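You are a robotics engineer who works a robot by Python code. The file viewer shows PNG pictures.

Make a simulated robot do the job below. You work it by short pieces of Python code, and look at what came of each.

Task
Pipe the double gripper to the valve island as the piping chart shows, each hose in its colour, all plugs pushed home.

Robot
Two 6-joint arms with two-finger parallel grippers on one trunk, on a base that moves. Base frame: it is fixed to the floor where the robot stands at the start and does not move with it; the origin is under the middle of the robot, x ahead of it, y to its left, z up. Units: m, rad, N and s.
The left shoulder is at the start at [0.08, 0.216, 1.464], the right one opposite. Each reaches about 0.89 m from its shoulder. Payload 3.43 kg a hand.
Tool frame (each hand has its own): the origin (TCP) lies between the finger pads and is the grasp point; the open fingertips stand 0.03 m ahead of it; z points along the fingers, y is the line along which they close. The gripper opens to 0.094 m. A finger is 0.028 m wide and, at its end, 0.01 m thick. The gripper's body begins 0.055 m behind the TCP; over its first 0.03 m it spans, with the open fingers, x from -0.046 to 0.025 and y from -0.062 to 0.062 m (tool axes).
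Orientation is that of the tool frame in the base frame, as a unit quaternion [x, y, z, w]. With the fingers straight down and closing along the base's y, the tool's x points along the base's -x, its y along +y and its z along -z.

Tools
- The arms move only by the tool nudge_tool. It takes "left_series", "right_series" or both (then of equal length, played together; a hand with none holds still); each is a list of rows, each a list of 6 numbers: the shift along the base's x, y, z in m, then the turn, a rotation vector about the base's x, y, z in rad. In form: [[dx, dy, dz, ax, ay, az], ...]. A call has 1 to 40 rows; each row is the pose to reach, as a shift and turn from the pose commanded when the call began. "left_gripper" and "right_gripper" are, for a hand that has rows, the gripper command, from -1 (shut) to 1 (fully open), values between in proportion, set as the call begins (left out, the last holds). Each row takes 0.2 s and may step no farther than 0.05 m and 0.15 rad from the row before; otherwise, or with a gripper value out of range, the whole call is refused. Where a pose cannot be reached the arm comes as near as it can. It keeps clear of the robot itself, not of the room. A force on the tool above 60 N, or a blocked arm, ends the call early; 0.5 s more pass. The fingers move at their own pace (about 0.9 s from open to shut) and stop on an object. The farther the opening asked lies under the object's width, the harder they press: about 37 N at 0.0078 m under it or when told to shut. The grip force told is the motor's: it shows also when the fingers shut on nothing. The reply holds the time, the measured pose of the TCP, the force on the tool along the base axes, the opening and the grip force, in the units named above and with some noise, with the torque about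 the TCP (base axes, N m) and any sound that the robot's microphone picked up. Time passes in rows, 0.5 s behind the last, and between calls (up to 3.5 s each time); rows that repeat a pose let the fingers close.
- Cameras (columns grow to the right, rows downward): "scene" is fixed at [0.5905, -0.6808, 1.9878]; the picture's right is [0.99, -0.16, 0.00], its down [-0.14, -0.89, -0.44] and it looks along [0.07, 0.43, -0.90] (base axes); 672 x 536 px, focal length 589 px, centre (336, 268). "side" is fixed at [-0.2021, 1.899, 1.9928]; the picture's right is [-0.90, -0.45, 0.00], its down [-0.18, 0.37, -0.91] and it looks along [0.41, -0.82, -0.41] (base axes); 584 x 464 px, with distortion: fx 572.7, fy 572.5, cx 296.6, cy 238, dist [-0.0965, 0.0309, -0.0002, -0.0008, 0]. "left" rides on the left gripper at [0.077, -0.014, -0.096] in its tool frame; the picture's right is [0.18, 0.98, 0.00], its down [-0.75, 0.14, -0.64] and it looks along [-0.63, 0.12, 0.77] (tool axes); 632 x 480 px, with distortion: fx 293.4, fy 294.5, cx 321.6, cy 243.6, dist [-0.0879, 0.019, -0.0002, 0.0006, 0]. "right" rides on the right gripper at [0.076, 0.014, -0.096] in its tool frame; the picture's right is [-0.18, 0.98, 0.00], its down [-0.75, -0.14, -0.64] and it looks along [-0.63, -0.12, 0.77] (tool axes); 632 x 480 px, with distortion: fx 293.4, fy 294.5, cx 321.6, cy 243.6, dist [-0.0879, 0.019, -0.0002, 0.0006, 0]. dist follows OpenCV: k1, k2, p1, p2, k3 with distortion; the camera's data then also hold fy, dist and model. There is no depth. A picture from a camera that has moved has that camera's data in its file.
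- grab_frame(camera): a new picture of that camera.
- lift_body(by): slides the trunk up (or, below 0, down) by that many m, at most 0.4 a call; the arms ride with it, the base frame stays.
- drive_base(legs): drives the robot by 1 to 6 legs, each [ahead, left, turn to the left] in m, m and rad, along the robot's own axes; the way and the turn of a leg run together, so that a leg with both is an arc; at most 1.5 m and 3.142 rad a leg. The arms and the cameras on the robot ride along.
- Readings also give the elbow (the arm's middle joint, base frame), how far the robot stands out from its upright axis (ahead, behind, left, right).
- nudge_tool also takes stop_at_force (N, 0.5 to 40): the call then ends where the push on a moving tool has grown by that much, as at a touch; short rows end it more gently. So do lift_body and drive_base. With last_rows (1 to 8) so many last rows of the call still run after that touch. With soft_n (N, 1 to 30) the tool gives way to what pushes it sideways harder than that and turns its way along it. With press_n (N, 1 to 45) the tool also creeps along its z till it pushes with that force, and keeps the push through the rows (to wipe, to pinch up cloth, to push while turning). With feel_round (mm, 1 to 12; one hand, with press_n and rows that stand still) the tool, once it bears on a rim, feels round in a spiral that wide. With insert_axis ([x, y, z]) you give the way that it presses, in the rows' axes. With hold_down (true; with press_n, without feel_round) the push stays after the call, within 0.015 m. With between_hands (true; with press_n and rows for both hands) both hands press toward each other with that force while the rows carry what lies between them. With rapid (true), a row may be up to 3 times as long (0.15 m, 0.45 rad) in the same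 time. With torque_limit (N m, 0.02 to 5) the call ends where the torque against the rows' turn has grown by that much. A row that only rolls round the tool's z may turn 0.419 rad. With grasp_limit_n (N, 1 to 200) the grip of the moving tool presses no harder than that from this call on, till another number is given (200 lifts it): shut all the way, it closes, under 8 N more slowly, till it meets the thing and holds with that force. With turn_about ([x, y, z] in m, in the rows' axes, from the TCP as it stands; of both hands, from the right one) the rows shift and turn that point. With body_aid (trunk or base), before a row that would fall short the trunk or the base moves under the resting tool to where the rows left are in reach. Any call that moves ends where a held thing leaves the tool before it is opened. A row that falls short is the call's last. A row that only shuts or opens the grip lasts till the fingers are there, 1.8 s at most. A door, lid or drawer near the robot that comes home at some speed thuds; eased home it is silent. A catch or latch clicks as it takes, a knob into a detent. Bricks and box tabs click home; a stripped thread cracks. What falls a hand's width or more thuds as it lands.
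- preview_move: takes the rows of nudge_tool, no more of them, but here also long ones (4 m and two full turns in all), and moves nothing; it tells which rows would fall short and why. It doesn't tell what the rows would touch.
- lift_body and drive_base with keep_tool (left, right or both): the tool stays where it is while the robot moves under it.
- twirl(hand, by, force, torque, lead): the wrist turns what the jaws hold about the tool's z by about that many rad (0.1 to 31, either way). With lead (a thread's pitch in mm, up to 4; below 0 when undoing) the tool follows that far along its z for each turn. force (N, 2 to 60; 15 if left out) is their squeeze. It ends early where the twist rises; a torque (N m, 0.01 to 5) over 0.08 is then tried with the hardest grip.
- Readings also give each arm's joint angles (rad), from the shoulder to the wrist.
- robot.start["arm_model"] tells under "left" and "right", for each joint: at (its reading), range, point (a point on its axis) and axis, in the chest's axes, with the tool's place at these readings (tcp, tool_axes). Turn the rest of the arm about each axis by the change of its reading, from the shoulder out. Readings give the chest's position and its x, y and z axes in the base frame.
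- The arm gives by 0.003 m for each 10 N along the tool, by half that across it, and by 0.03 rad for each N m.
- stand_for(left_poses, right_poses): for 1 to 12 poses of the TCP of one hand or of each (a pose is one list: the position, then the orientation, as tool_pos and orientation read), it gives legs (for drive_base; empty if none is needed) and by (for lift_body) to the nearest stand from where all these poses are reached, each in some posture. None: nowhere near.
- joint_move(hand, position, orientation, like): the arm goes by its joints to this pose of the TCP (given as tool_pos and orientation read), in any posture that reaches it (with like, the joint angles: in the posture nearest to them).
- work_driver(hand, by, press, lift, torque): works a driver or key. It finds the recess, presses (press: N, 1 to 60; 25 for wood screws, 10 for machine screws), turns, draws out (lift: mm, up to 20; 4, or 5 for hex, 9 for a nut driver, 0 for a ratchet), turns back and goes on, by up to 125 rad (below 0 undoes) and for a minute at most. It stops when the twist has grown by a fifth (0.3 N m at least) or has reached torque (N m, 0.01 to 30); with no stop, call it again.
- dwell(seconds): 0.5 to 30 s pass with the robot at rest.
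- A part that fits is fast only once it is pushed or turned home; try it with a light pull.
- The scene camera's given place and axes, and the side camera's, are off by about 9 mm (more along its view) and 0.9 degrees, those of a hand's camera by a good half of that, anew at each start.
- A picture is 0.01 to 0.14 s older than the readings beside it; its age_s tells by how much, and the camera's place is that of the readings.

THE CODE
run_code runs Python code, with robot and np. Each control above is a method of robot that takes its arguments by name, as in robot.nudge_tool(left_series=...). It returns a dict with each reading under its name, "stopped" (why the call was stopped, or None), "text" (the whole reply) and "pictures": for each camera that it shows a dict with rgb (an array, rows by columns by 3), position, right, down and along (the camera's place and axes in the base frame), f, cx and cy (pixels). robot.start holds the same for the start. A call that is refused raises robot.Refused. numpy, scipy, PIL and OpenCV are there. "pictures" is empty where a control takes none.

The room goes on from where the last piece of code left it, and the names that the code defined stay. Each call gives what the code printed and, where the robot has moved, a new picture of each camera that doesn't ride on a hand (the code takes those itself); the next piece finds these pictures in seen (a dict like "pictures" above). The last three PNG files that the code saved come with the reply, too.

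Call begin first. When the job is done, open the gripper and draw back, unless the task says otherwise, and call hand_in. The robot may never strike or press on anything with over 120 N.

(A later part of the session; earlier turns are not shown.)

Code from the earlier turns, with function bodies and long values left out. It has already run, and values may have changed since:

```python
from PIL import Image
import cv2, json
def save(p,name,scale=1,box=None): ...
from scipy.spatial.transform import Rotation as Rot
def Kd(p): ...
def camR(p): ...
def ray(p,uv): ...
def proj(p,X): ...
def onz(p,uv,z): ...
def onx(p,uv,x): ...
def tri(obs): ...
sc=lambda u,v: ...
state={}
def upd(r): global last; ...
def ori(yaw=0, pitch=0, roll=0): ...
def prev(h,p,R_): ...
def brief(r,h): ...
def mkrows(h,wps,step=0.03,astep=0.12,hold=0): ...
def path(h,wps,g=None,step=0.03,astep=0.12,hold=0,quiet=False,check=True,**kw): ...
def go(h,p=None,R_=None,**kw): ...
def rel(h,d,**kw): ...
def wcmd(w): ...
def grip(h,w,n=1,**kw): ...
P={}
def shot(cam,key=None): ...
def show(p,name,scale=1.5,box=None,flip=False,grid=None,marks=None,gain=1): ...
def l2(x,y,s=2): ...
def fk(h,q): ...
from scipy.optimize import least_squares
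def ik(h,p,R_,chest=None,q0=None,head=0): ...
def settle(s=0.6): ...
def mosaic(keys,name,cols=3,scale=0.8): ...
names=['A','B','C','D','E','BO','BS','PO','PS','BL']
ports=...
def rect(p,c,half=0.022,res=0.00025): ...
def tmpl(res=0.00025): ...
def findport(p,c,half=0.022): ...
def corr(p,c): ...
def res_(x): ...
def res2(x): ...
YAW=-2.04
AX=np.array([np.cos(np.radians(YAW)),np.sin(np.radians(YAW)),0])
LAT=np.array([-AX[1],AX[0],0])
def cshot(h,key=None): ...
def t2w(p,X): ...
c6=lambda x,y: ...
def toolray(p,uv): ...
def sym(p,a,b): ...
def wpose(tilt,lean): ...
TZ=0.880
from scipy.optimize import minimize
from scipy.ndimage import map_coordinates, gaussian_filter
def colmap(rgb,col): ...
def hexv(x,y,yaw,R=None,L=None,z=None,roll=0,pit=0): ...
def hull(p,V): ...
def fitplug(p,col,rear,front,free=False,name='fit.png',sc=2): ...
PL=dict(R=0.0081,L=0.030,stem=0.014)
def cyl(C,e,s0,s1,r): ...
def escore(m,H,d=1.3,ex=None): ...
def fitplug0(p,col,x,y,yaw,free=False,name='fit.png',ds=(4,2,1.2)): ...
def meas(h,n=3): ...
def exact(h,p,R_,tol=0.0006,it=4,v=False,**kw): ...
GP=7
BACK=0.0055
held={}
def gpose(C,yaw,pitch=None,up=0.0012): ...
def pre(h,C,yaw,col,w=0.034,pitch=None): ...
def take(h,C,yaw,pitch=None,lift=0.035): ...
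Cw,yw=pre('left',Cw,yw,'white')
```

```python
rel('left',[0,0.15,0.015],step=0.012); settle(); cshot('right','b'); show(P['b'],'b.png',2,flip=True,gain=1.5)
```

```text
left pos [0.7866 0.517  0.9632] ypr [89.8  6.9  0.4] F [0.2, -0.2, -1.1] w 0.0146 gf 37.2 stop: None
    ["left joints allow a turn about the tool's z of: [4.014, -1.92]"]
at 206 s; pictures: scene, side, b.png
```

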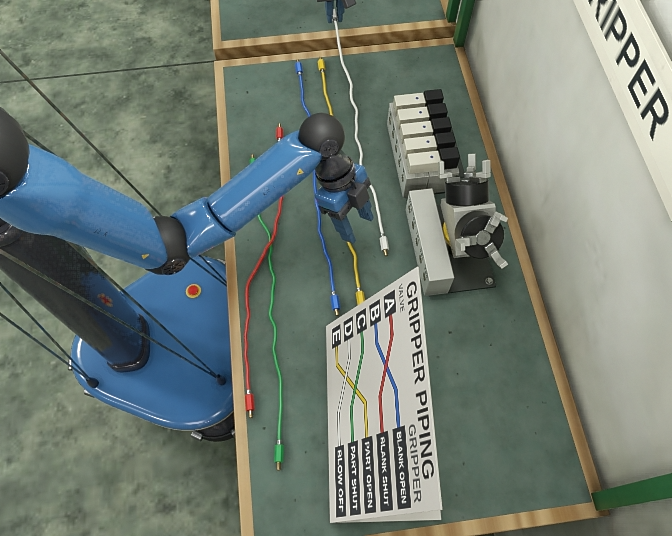

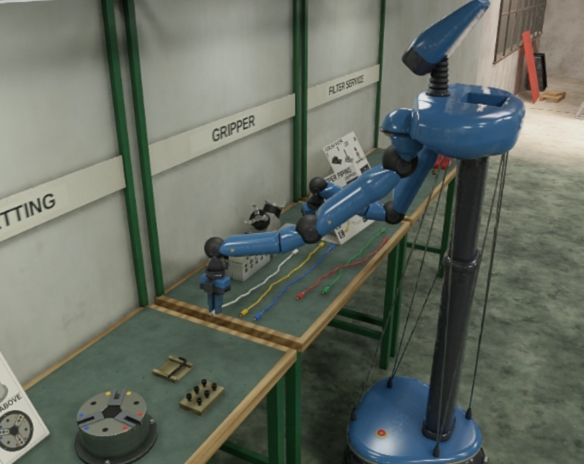

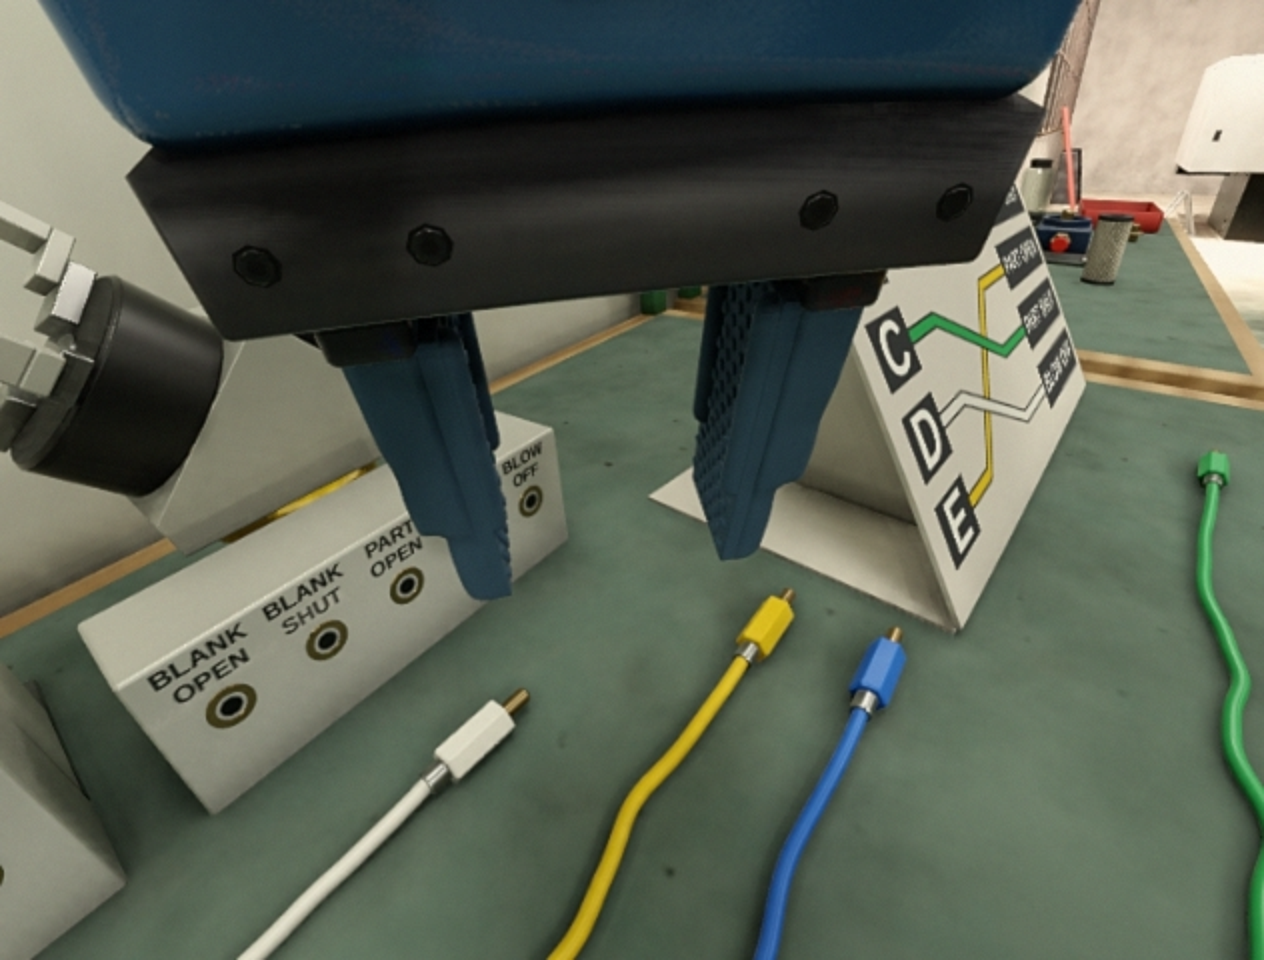

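```python
go('left',[0.76,0.42,1.10],ori(75,15),step=0.02,quiet=True)
go('right',[0.72,-0.12,1.08],ori(0,25),quiet=True)
r=upd(robot.lift_body(by=-0.05))
def ipose(h,port,gap):
    # TCP pose that puts the plug's tip `gap` before the port, on its axis
    H=held[h]; pit=np.degrees(np.arctan2(H['ax'][2],-H['ax'][0])); R_=ori(YAW,pit)
    return ports[port]-gap*AX-R_.apply(H['tip']),R_
p,R_=ipose('left','D',0.012); print(p)
path('left',[([0.72,0.27,1.05],ori(35,15)),([0.73,0.12,1.0],ori(0,10)),(p+[-0.03,0,0.015],R_),(p,R_)],step=0.02)
go('right',[0.785,-0.075,0.97],ori(65,35),g=1)
settle(); cshot('left','a'); cshot('right','b')
show(P['a'],'a.png',2,flip=True,gain=1.2); show(P['b'],'b.png',2,flip=True,gain=1.5)
```

```text
[0.8071 0.0677 0.9474]
left pos [0.8073 0.0667 0.9462] ypr [-2.   6.9  0.3] F [0.0, 0.1, -1.0] w 0.0146 gf 36.8 stop: None
    ["left joints allow a turn about the tool's z of: [3.142, -2.618]"]
right pos [ 0.7845 -0.0735  0.9709] ypr [64.9 35.1 -0.3] F [0.7, -0.8, -0.2] w 0.0935 gf 0.1 stop: None
    ["right joints allow a turn about the tool's z of: [4.014, -1.92]"]
at 219 s; pictures: scene, side, a.png, b.png
```

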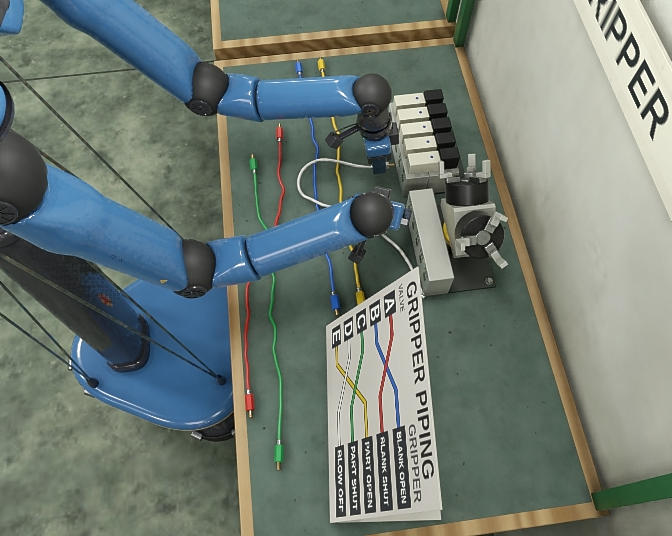

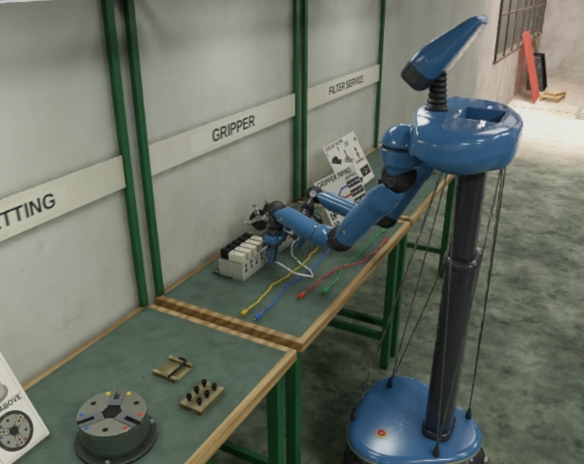

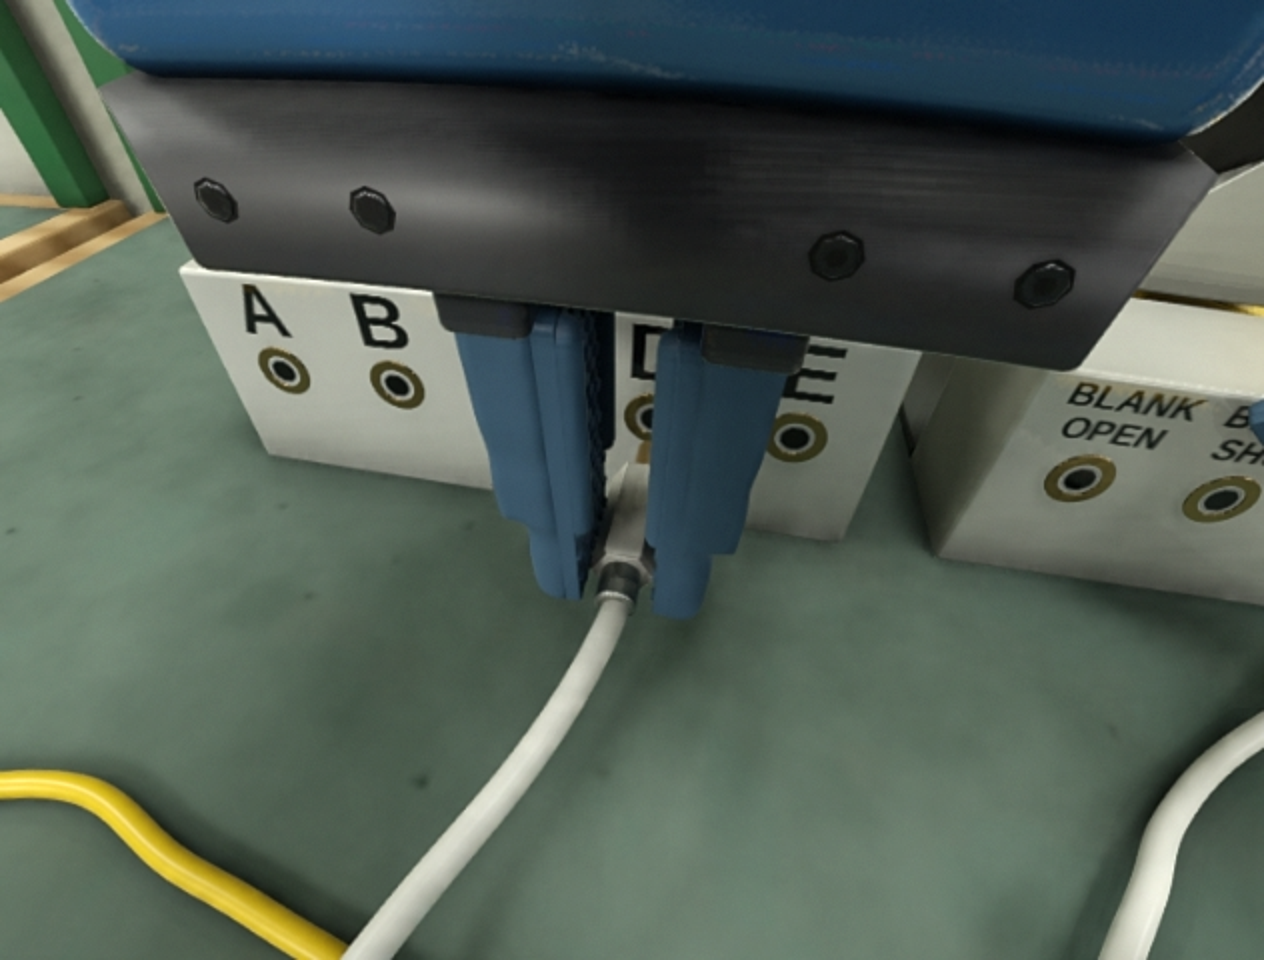

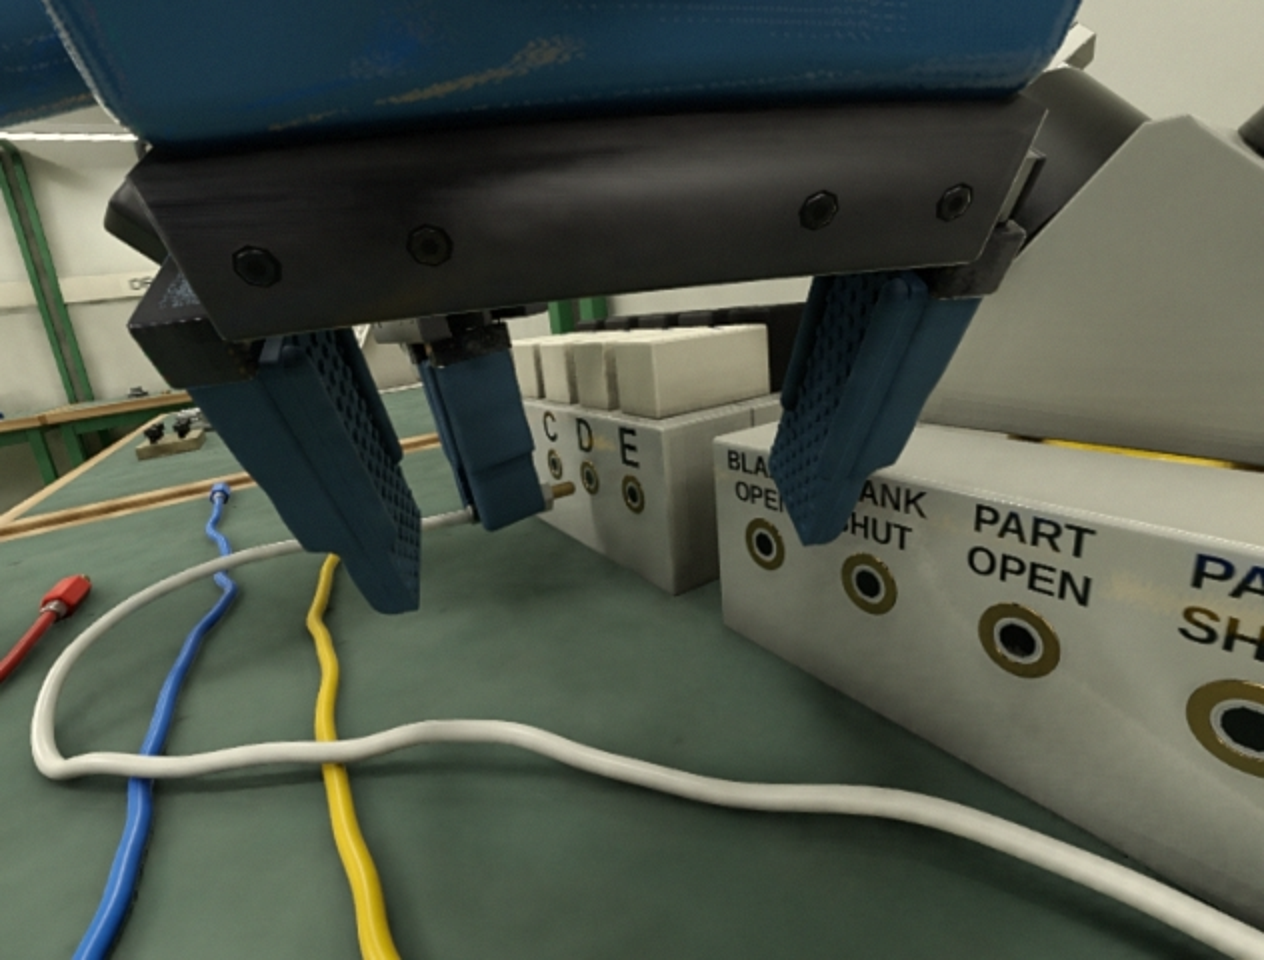

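```python
used=set()
def locate(p,v=True,thr=0.88):
    q=p
    for half in(0.017,0.0135):
        o=[]
        for n in names:
            if n in used: continue
            uv,s_=findport(q,ports[n],half)
            if s_>thr: o.append((n,uv))
        if not o: print('no ports seen'); return p
        X=np.array([ports[n] for n,_ in o]);U=np.array([u for _,u in o])
        f=lambda c:np.r_[((proj(corr(p,c),X)-U)/0.1).ravel(),c[:3]/0.0008,c[3:]/0.002]
        s_=least_squares(f,np.zeros(6),x_scale=0.001,loss='soft_l1',f_scale=2); q=corr(p,s_.x)
    if v: print('located by',[n for n,_ in o],'shift mm',(q['position']-p['position'])*1000,'rot',s_.x[3:],'res px',np.abs(s_.fun[:-6]).max()*0.1)
    return q
A_=locate(P['a']);B_=locate(P['b'])
def c2w(p,X): return p['position']+camR(p)@X
def w2c(p,X): return camR(p).T@(X-p['position'])
e=np.array([np.cos(np.radians(yw)),np.sin(np.radians(yw)),0])
tipc=w2c(P['g0'],Cw+e*(PL['L']/2+PL['stem'])); axc=camR(P['g0']).T@e
T=c2w(A_,tipc); d=T-ports['D']; print('tip rel port: along %.4f lat %.4f z %.4f'%(d@AX,d@LAT,d[2]),'axis',camR(A_)@axc)
line=[ports['D']-AX*s_ for s_ in(0,0.012,0.026,0.055,0.065)]
show(A_,'a.png',8,(270,150,370,290),flip=True,gain=1.6,marks=proj(A_,line))
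show(B_,'b.png',10,(310,200,420,260),flip=True,gain=2,marks=proj(B_,line))
```

```text
located by ['A', 'B', 'E', 'BO'] shift mm [ 0.8235  0.1778 -0.9369] rot [0.     0.001  0.0004] res px 0.03948486164466658
located by ['E', 'BO', 'BS', 'PO'] shift mm [-0.5515 -1.4006 -1.002 ] rot [0.0007 0.0004 0.0004] res px 0.060678614545849996
tip rel port: along -0.0111 lat -0.0014 z -0.0021 axis [ 0.9994 -0.0349 -0.0011]
at 219 s; pictures: a.png, b.png
```

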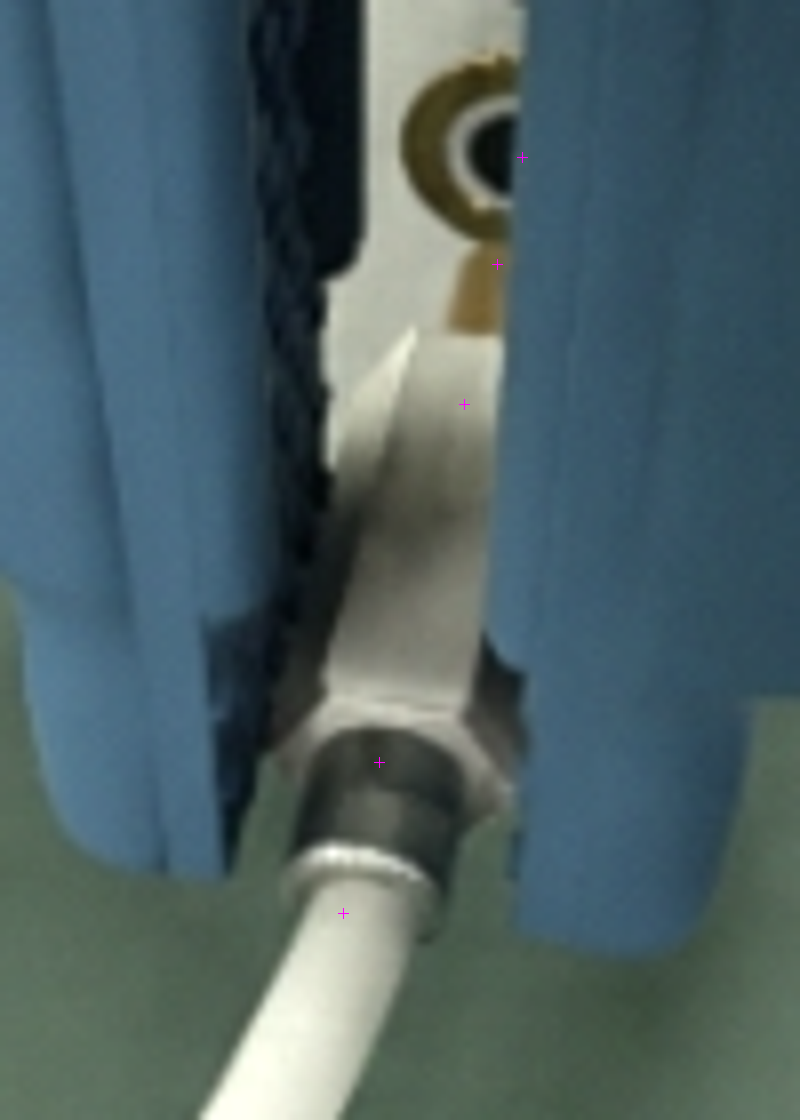

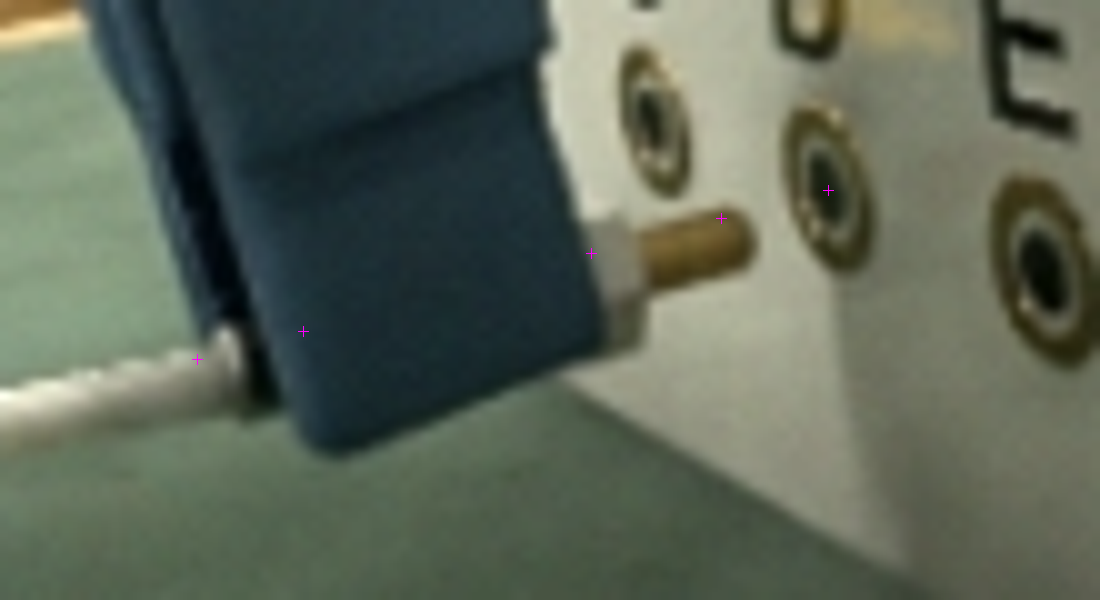

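```python
def unshow(x,y,scale,box): return (box[2]-x/scale-0.5,box[3]-y/scale-0.5)
bx=(270,150,370,290)
for nm,xy,dz in[('rear L',(272,757),0),('rear R',(512,800),0),('top rear L',(328,692),.007),('top rear R',(468,708),.007),('top front L',(416,328),.007)]:
    X=onz(A_,unshow(*xy,8,bx),T[2]+dz)-ports['D']; print(nm,'along %.4f lat %.4f'%(X@AX,X@LAT))
def model(p,tipc,axc,roll=0):
    T=c2w(p,tipc);a=camR(p)@axc;C=T-a*(PL['stem']+PL['L']/2)
    return np.vstack([hexv(C[0],C[1],np.degrees(np.arctan2(a[1],a[0])),z=C[2],roll=roll,pit=np.degrees(np.arcsin(a[2]))),T])
show(A_,'a.png',8,bx,flip=True,gain=1.6,marks=proj(A_,model(A_,tipc,axc)))
show(B_,'b.png',10,(310,200,420,260),flip=True,gain=2,marks=proj(B_,model(A_,tipc,axc)))
```

```text
rear L along -0.0543 lat 0.0063
rear R along -0.0545 lat -0.0075
top rear L along -0.0546 lat 0.0030
top rear R along -0.0541 lat -0.0046
top front L along -0.0248 lat 0.0035
at 219 s; pictures: a.png, b.png
```

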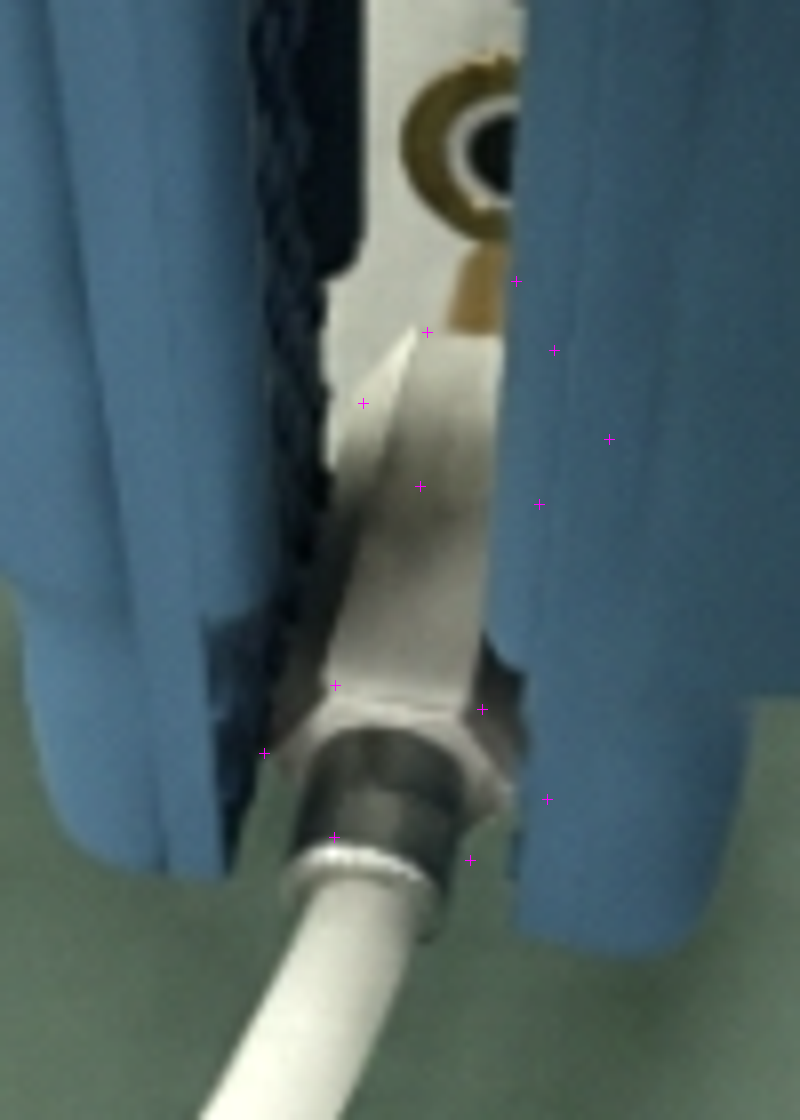

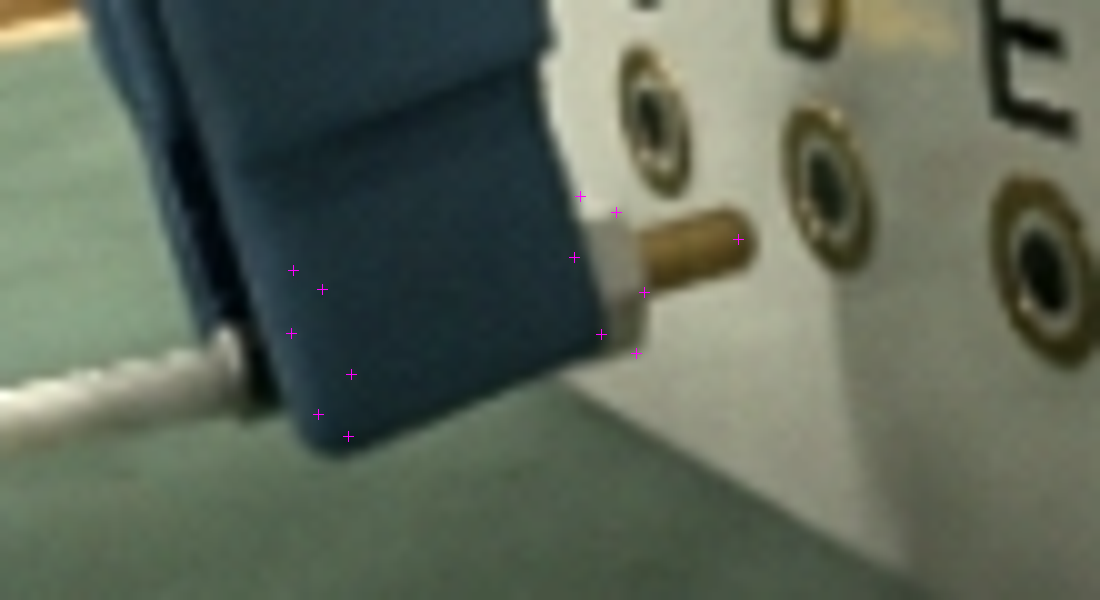

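```python
tipc=tipc+camR(A_).T@(LAT*0.0008)
MID={'left':(tipc.copy(),camR(A_).T@LAT)}
held['left'].update(tipc=tipc,axc=axc)
def offs(h,port,v=True):
    settle(0.8); q=locate(cshot(h),v); P['loc']=q
    d=c2w(q,held[h]['tipc'])-ports[port]; a=camR(q)@held[h]['axc']
    o=np.array([d@AX,d@LAT,d[2]]); print('  tip: along %.1f lat %.1f z %.1f mm'%tuple(o*1000),'axis yaw %.1f pitch %.1f'%(np.degrees(a@LAT),np.degrees(a[2])),'F',last[h+'_wrist_force'])
    return o
def align(h,port,gap=0.004,tol=0.0004,it=5):
    for i in range(it):
        o=offs(h,port,i==0)
        if max(abs(o[1]),abs(o[2]))<tol and abs(o[0]+gap)<0.0015: return o
        rel(h,-(o[0]+gap)*AX-o[1]*LAT-[0,0,o[2]],step=0.004,stop_at_force=4,quiet=True)
    return offs(h,port,False)
o=align('left','D')
r=rel('left',AX*0.009,step=0.001,stop_at_force=6); o=offs('left','D')
show(locate(cshot('right')),'b.png',10,(310,200,420,260),flip=True,gain=2)
```

```text
located by ['A', 'B', 'E', 'BO'] shift mm [ 0.7372  0.18   -0.8835] rot [0.     0.001  0.0004] res px 0.05482902001710954
  tip: along -11.2 lat -0.6 z -2.0 mm axis yaw 0.0 pitch -0.1 F [-0.2, 0.4, -1.1]
  tip: along -4.0 lat -0.4 z 0.6 mm axis yaw 0.1 pitch -0.1 F [0.4, 1.2, 0.1]
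  tip: along -3.5 lat 0.7 z 0.2 mm axis yaw 0.1 pitch -0.1 F [-0.6, 0.7, -0.7]
  tip: along -4.8 lat -0.6 z -0.5 mm axis yaw 0.1 pitch -0.1 F [0.4, 0.0, 0.4]
  tip: along -4.4 lat 0.5 z 0.2 mm axis yaw 0.1 pitch -0.0 F [0.6, 0.7, 0.0]
  tip: along -4.2 lat -0.5 z -0.3 mm axis yaw 0.1 pitch -0.0 F [0.6, -0.3, 0.6]
left pos [0.8211 0.0676 0.949 ] ypr [-2.2  6.9  0.2] F [-3.8, -0.4, 2.3] w 0.0146 gf 36.7 stop: None
    ["left joints allow a turn about the tool's z of: [3.142, -2.793]"]
located by ['A', 'B', 'E', 'BO'] shift mm [-0.1295 -0.2893 -0.1215] rot [ 0.0001  0.0015 -0.0009] res px 0.07335564257499527
  tip: along 3.4 lat -0.1 z 0.3 mm axis yaw -0.0 pitch -0.0 F [-3.9, -1.3, 2.3]
located by ['E', 'BO', 'BS', 'PO'] shift mm [-0.5872 -1.4955 -1.0172] rot [0.0007 0.0006 0.0004] res px 0.07659331961059479
at 230 s; pictures: scene, side, b.png
```

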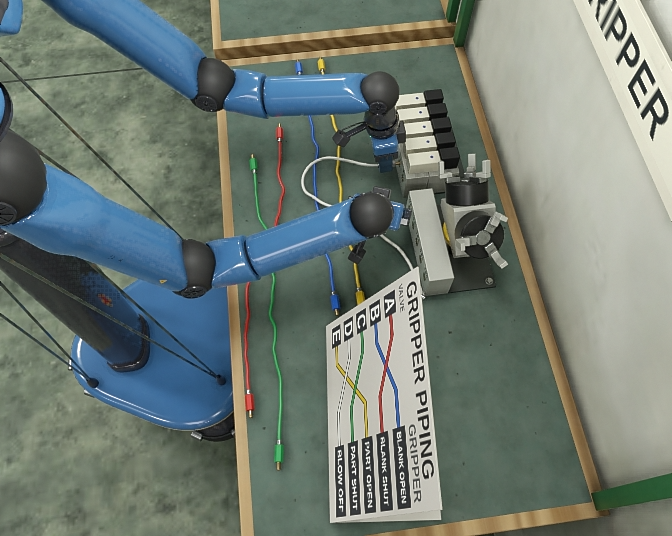

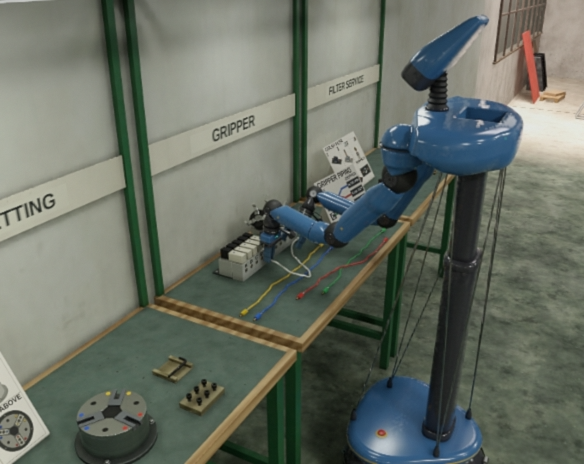

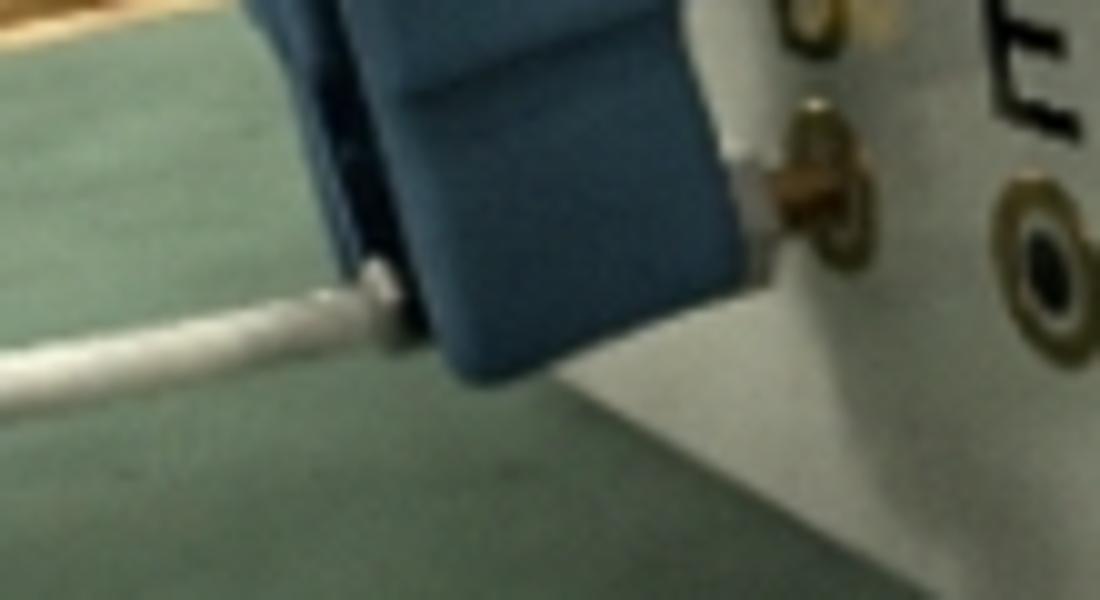

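```python
for i in range(5):
    r=rel('left',AX*0.003+[0,0,0.0003*(i==0)],step=0.001,stop_at_force=10); print(r['left_ft_torque']); o=offs('left','D',False)
    if r['stopped'] or np.linalg.norm(last['left_wrist_force'])>18: break
show(locate(cshot('right')),'b.png',10,(310,200,420,260),flip=True,gain=2)
show(P['loc'],'a.png',6,(250,150,390,300),flip=True,gain=1.6,marks=proj(P['loc'],model(P['loc'],tipc,axc)))
```

```text
left pos [0.8242 0.0678 0.9486] ypr [-2.2  6.9  0.4] F [-3.2, -0.5, 2.1] w 0.0146 gf 37.4 stop: None
    ["left joints allow a turn about the tool's z of: [3.142, -2.793]"]
[-0.01, 0.07, -0.07]
  tip: along 6.1 lat -0.1 z 0.3 mm axis yaw -0.1 pitch -0.2 F [-2.5, -1.7, 2.1]
left pos [0.8268 0.0672 0.9482] ypr [-2.   6.5  0.3] F [-7.7, 1.0, 3.1] w 0.0146 gf 37.1 stop: None
    ["left joints allow a turn about the tool's z of: [3.142, -2.793]"]
[0.0, 0.09, 0.0]
  tip: along 7.6 lat -0.1 z 0.4 mm axis yaw 0.1 pitch -0.3 F [-7.3, 1.0, 2.9]
left pos [0.8289 0.068  0.9486] ypr [-2.1  6.3  0.3] F [-10.5, -0.3, 3.8] w 0.0146 gf 37.4 stop: None
    ["left joints allow a turn about the tool's z of: [3.142, -2.793]"]
[-0.02, 0.16, -0.03]
  tip: along 8.6 lat -0.1 z 0.3 mm axis yaw 0.0 pitch -0.5 F [-10.4, -0.2, 3.1]
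left pos [0.8311 0.0679 0.948 ] ypr [-2.   6.5  0.2] F [-9.1, -0.2, 3.4] w 0.0146 gf 36.9 stop: None
    ["left joints allow a turn about the tool's z of: [3.142, -2.793]", 'heard: snap']
[0.01, 0.14, -0.04]
  tip: along 12.9 lat -0.1 z 0.3 mm axis yaw -0.0 pitch -0.3 F [-9.4, -0.3, 3.5]
left pos [0.8315 0.0678 0.9481] ypr [-2.1  6.4  0.2] F [-12.4, 0.7, 4.0] w 0.0146 gf 36.6 stop: None
    ["left joints allow a turn about the tool's z of: [3.142, -2.793]"]
[-0.01, 0.13, 0.0]
  tip: along 12.9 lat -0.1 z 0.3 mm axis yaw 0.1 pitch -0.6 F [-12.8, 1.2, 4.7]
located by ['E', 'BO', 'BS', 'PO'] shift mm [-1.8772 -1.8614 -0.729 ] rot [0.0002 0.0003 0.0012] res px 0.0622863109618379
at 239 s; pictures: scene, side, b.png, a.png
```

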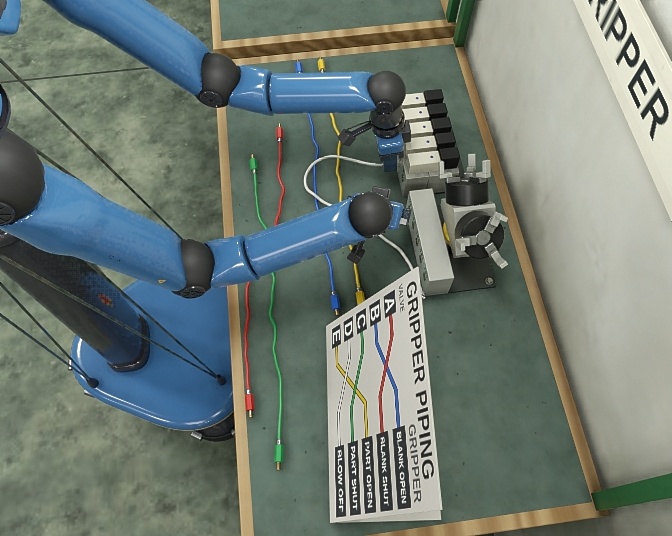

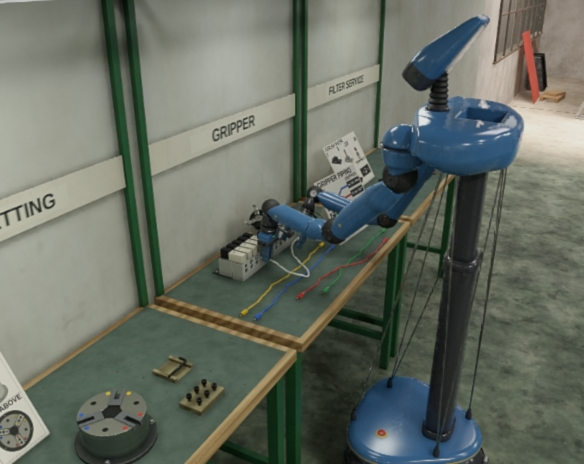

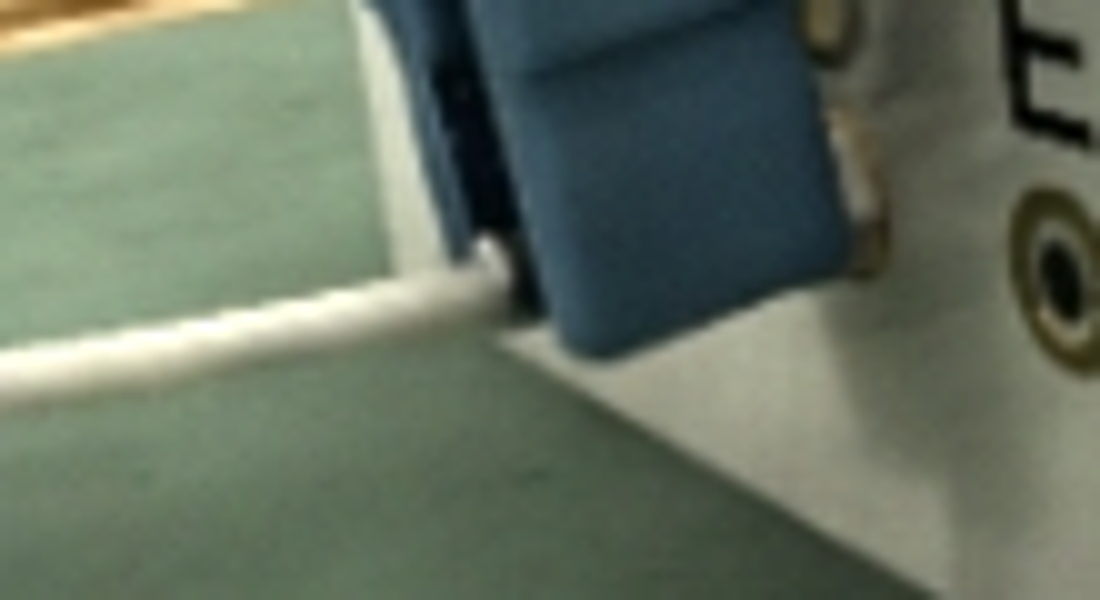

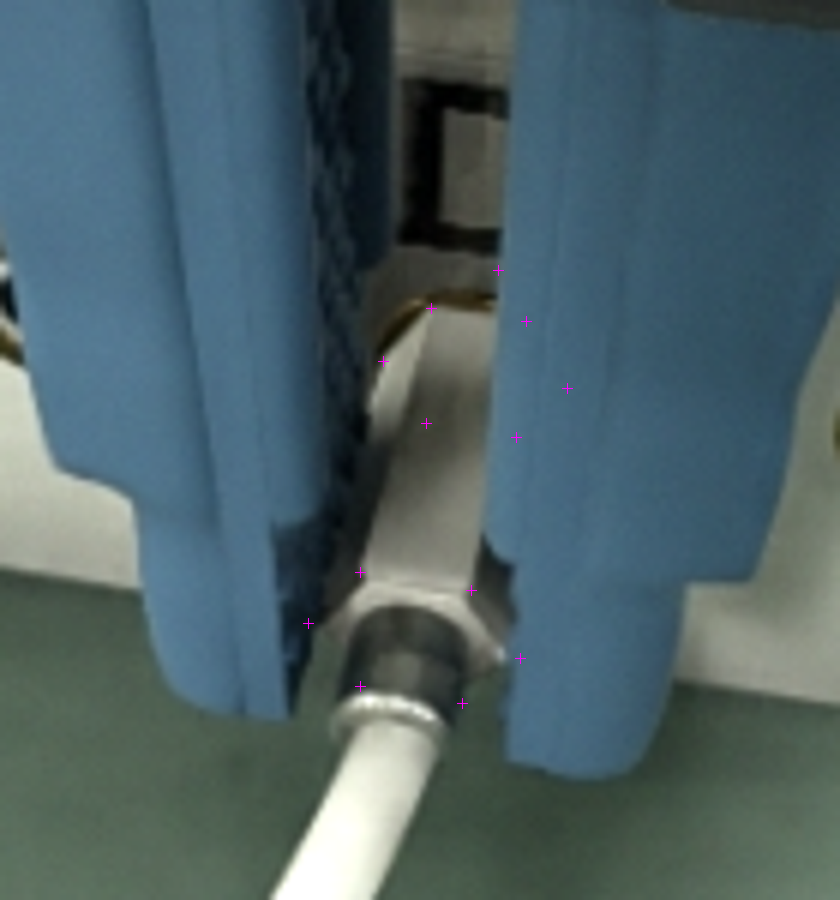

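```python
def force(h):
    return np.array(settle(0.7)[h+'_wrist_force'])
def seek(h,Fx,tol=1.2,it=6):
    for i in range(it):
        F=force(h); f=F@AX
        if abs(f-Fx)<tol: break
        rel(h,AX*np.clip((f-Fx)*0.00055,-0.005,0.004),step=0.0015,quiet=True)
    print('  F',F); return F
seek('left',3.5); o=offs('left','D',False)
seek('left',0.3,0.9); o=offs('left','D',False)
grip('left',0.022,n=3)
o=offs('left','D',False); show(P['loc'],'a.png',6,(250,150,390,300),flip=True,gain=1.6)
rel('left',[-0.004,0,0.03],step=0.006,stop_at_force=5)
used.add('D')
show(locate(cshot('right')),'b.png',10,(310,200,420,260),flip=True,gain=2)
```

```text
F [4.3 1.7 0.6]
  tip: along 12.9 lat -0.0 z 0.4 mm axis yaw 0.2 pitch 0.2 F [4.7, 2.0, 1.5]
  F [-0.4  0.6  1.8]
  tip: along 12.9 lat -0.1 z 0.4 mm axis yaw 0.1 pitch 0.1 F [-1.3, 0.7, 2.0]
left pos [0.8313 0.0672 0.9484] ypr [-2.   6.9  0.3] F [1.0, 0.1, 0.0] w 0.0217 gf 0.1 stop: None
    ["left joints allow a turn about the tool's z of: [3.142, -2.793]"]
  tip: along 13.2 lat 0.0 z -0.0 mm axis yaw 0.1 pitch 0.0 F [0.8, 0.2, 0.0]
left pos [0.8287 0.0689 0.9779] ypr [-2.   6.9  0.3] F [-0.4, 0.5, -0.1] w 0.0217 gf 0.0 stop: None
    ["left joints allow a turn about the tool's z of: [3.142, -2.793]"]
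located by ['E', 'BO', 'BS', 'PO'] shift mm [-0.6215 -2.5187  0.3345] rot [-0.0004  0.001   0.    ] res px 0.07413405602864032
at 251 s; pictures: scene, side, a.png, b.png
```

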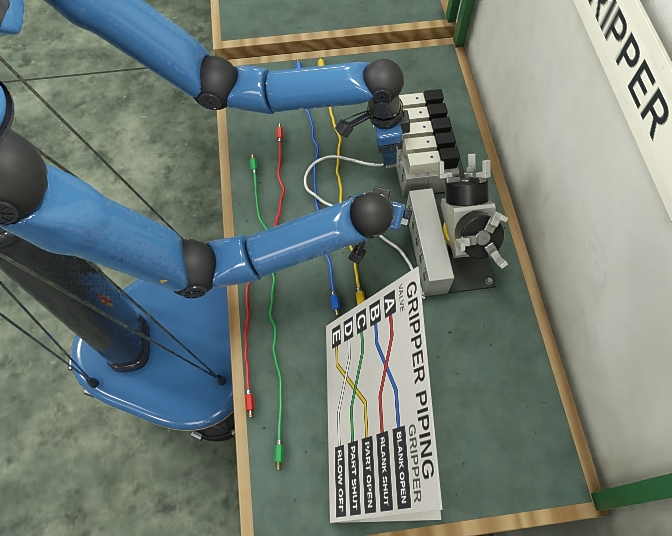

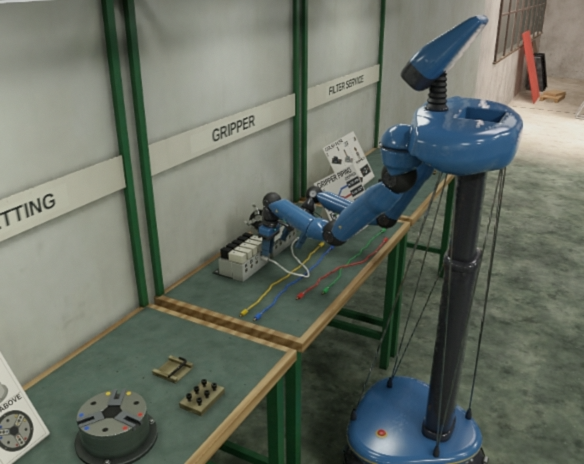

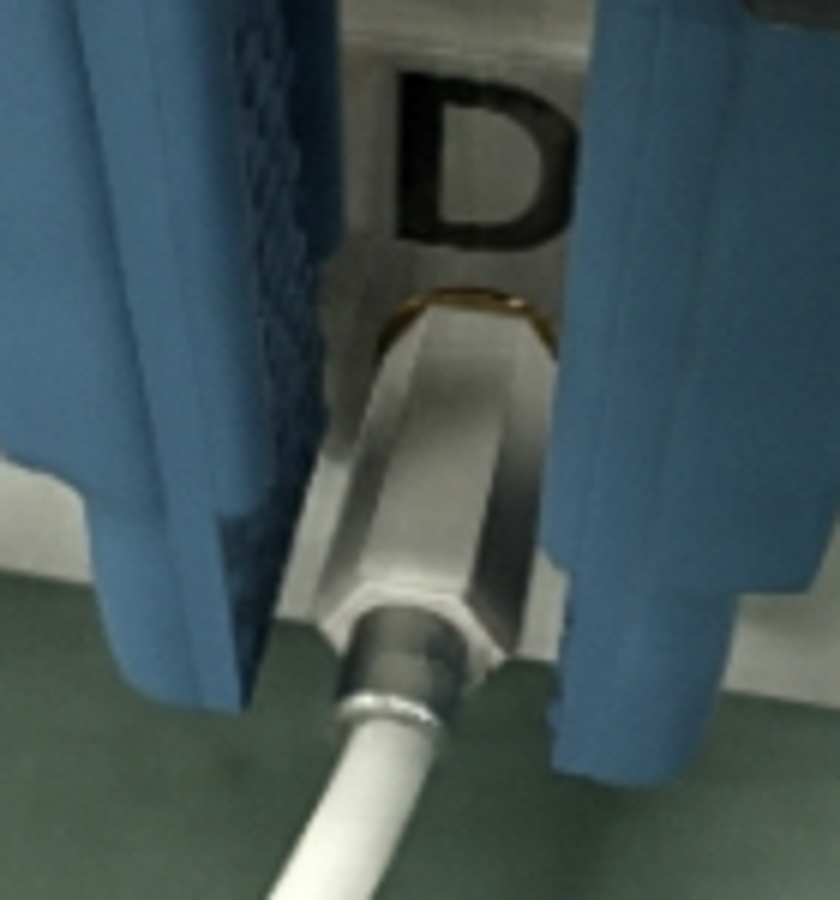

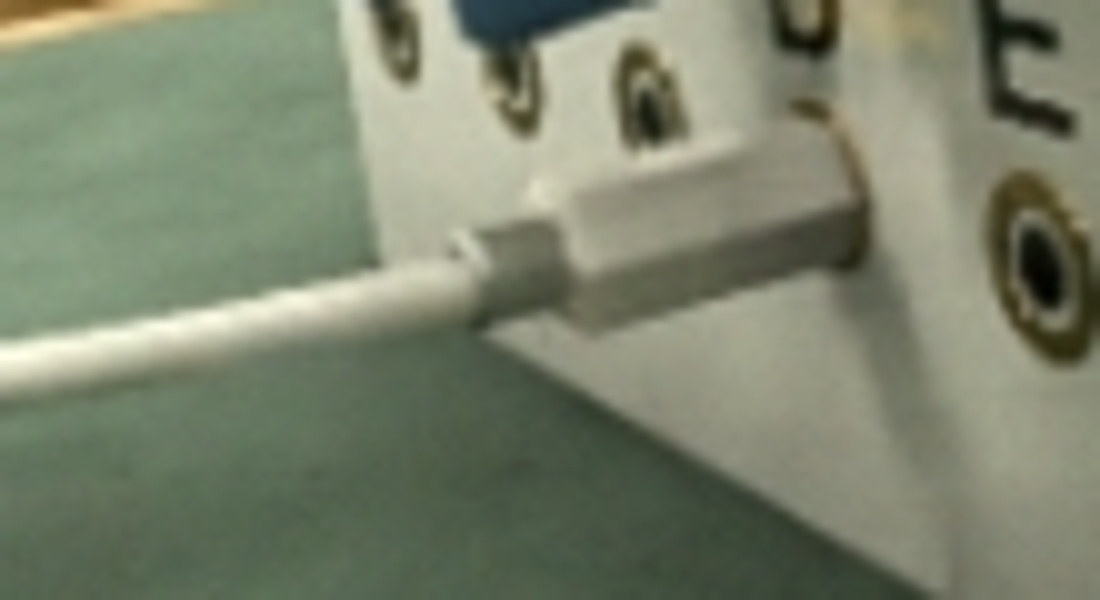

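```python
path('left',[([0.80,0.07,1.02],ori(0,10)),([0.74,0.30,1.03],ori(45,12))],quiet=True)
path('right',[([0.75,-0.08,1.01],ori(30,25)),([0.76,-0.13,0.99],ori(-40,15))],g=wcmd(0.05)); settle(); cshot('right','b'); show(P['b'],'b.png',2,flip=True,gain=1.5)
```

```text
right pos [ 0.7602 -0.1305  0.9899] ypr [-39.8  15.1  -0.1] F [-0.4, 0.8, 0.7] w 0.0499 gf 0.2 stop: None
    ["right joints allow a turn about the tool's z of: [2.094, -3.84]"]
at 259 s; pictures: scene, side, b.png
```

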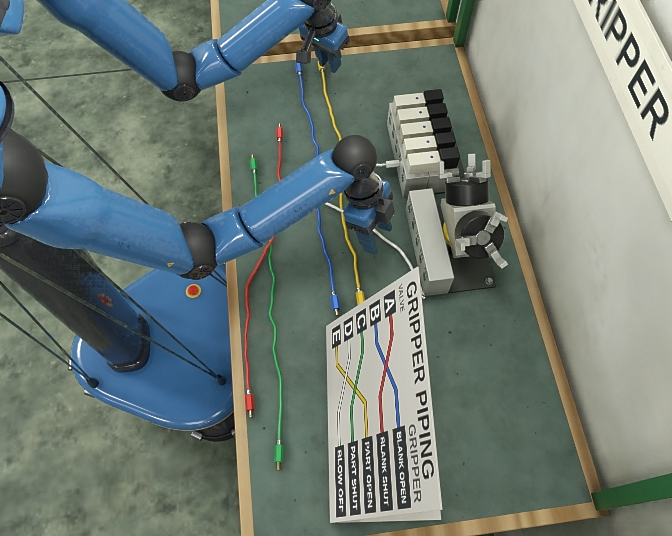

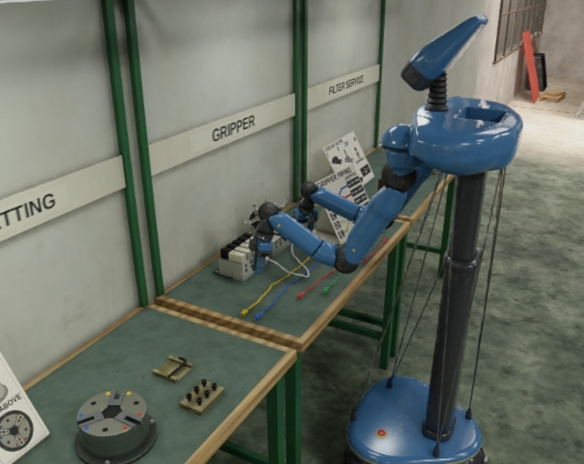

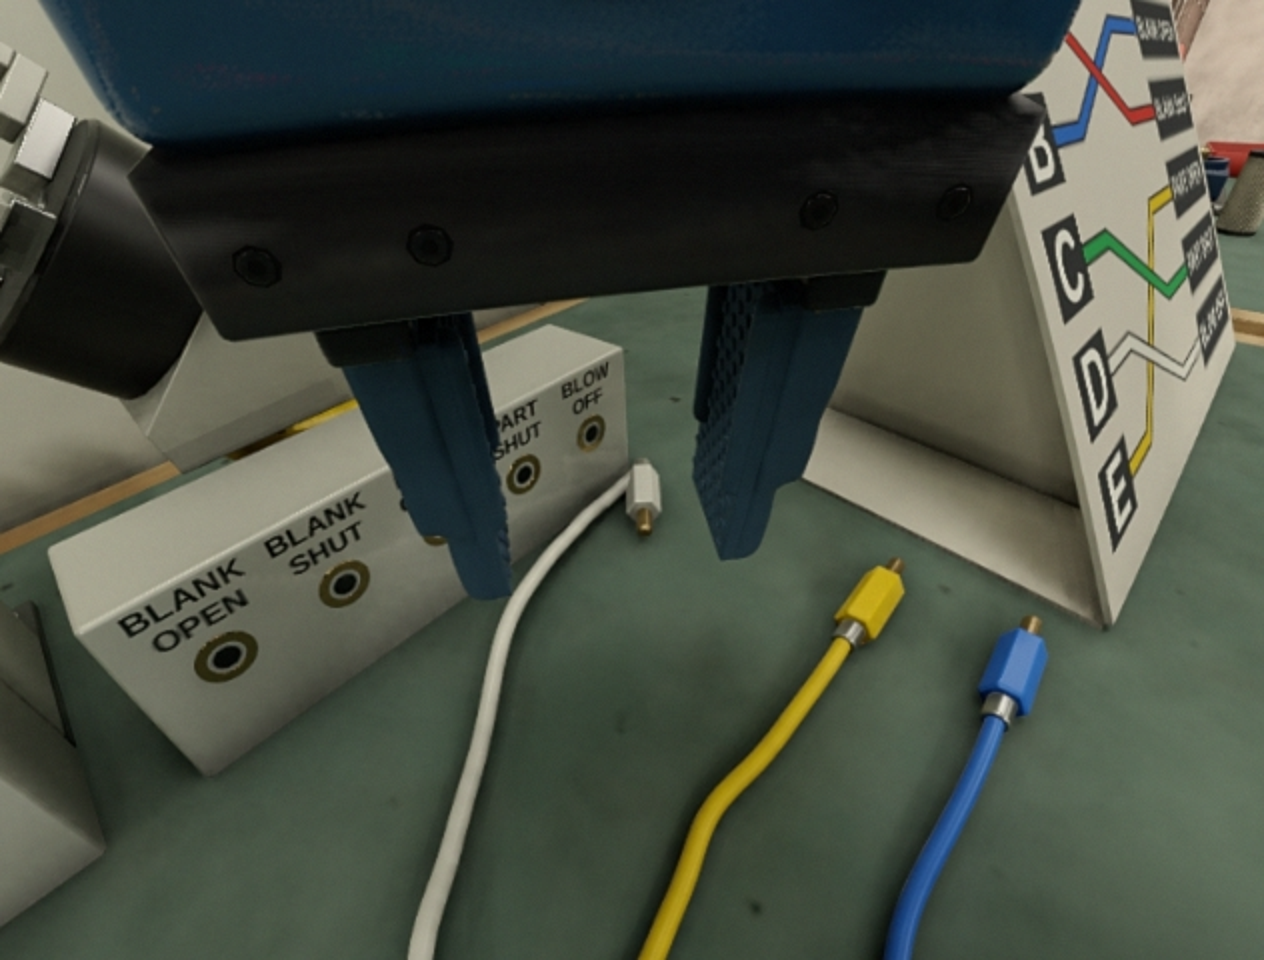

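```python
B_=P['b']
for xy in[(422,950),(437,890),(465,810),(487,720),(510,620),(560,545),(625,485)]: print(xy,onz(B_,l2(*xy),0.884))
fitplug(B_,'white',(644,470),(644,505),name=None)
print('chart corner',onz(B_,l2(1107,628),0.881),onz(B_,l2(803,478),0.881))
rel('right',[-0.03,0.04,0.0],quiet=True); settle(); B2=cshot('right'); show(B2,'b.png',2,flip=True,gain=1.5,marks=proj(B2,[onz(B_,l2(*xy),0.884) for xy in[(422,950),(437,890),(465,810),(487,720),(510,620)]]))
```

```text
(422, 950) [ 0.7596 -0.0494  0.884 ]
(437, 890) [ 0.768  -0.0604  0.884 ]
(465, 810) [ 0.7791 -0.079   0.884 ]
(487, 720) [ 0.7969 -0.1025  0.884 ]
(510, 620) [ 0.8231 -0.1361  0.884 ]
(560, 545) [ 0.8376 -0.1785  0.884 ]
(625, 485) [ 0.8424 -0.2294  0.884 ]
white plug [ 0.8286 -0.2265  0.887 ] yaw 129.8 [] score 0.71
chart corner [ 0.6393 -0.2704  0.881 ] [ 0.7756 -0.29    0.881 ]
at 261 s; pictures: scene, side, b.png
```

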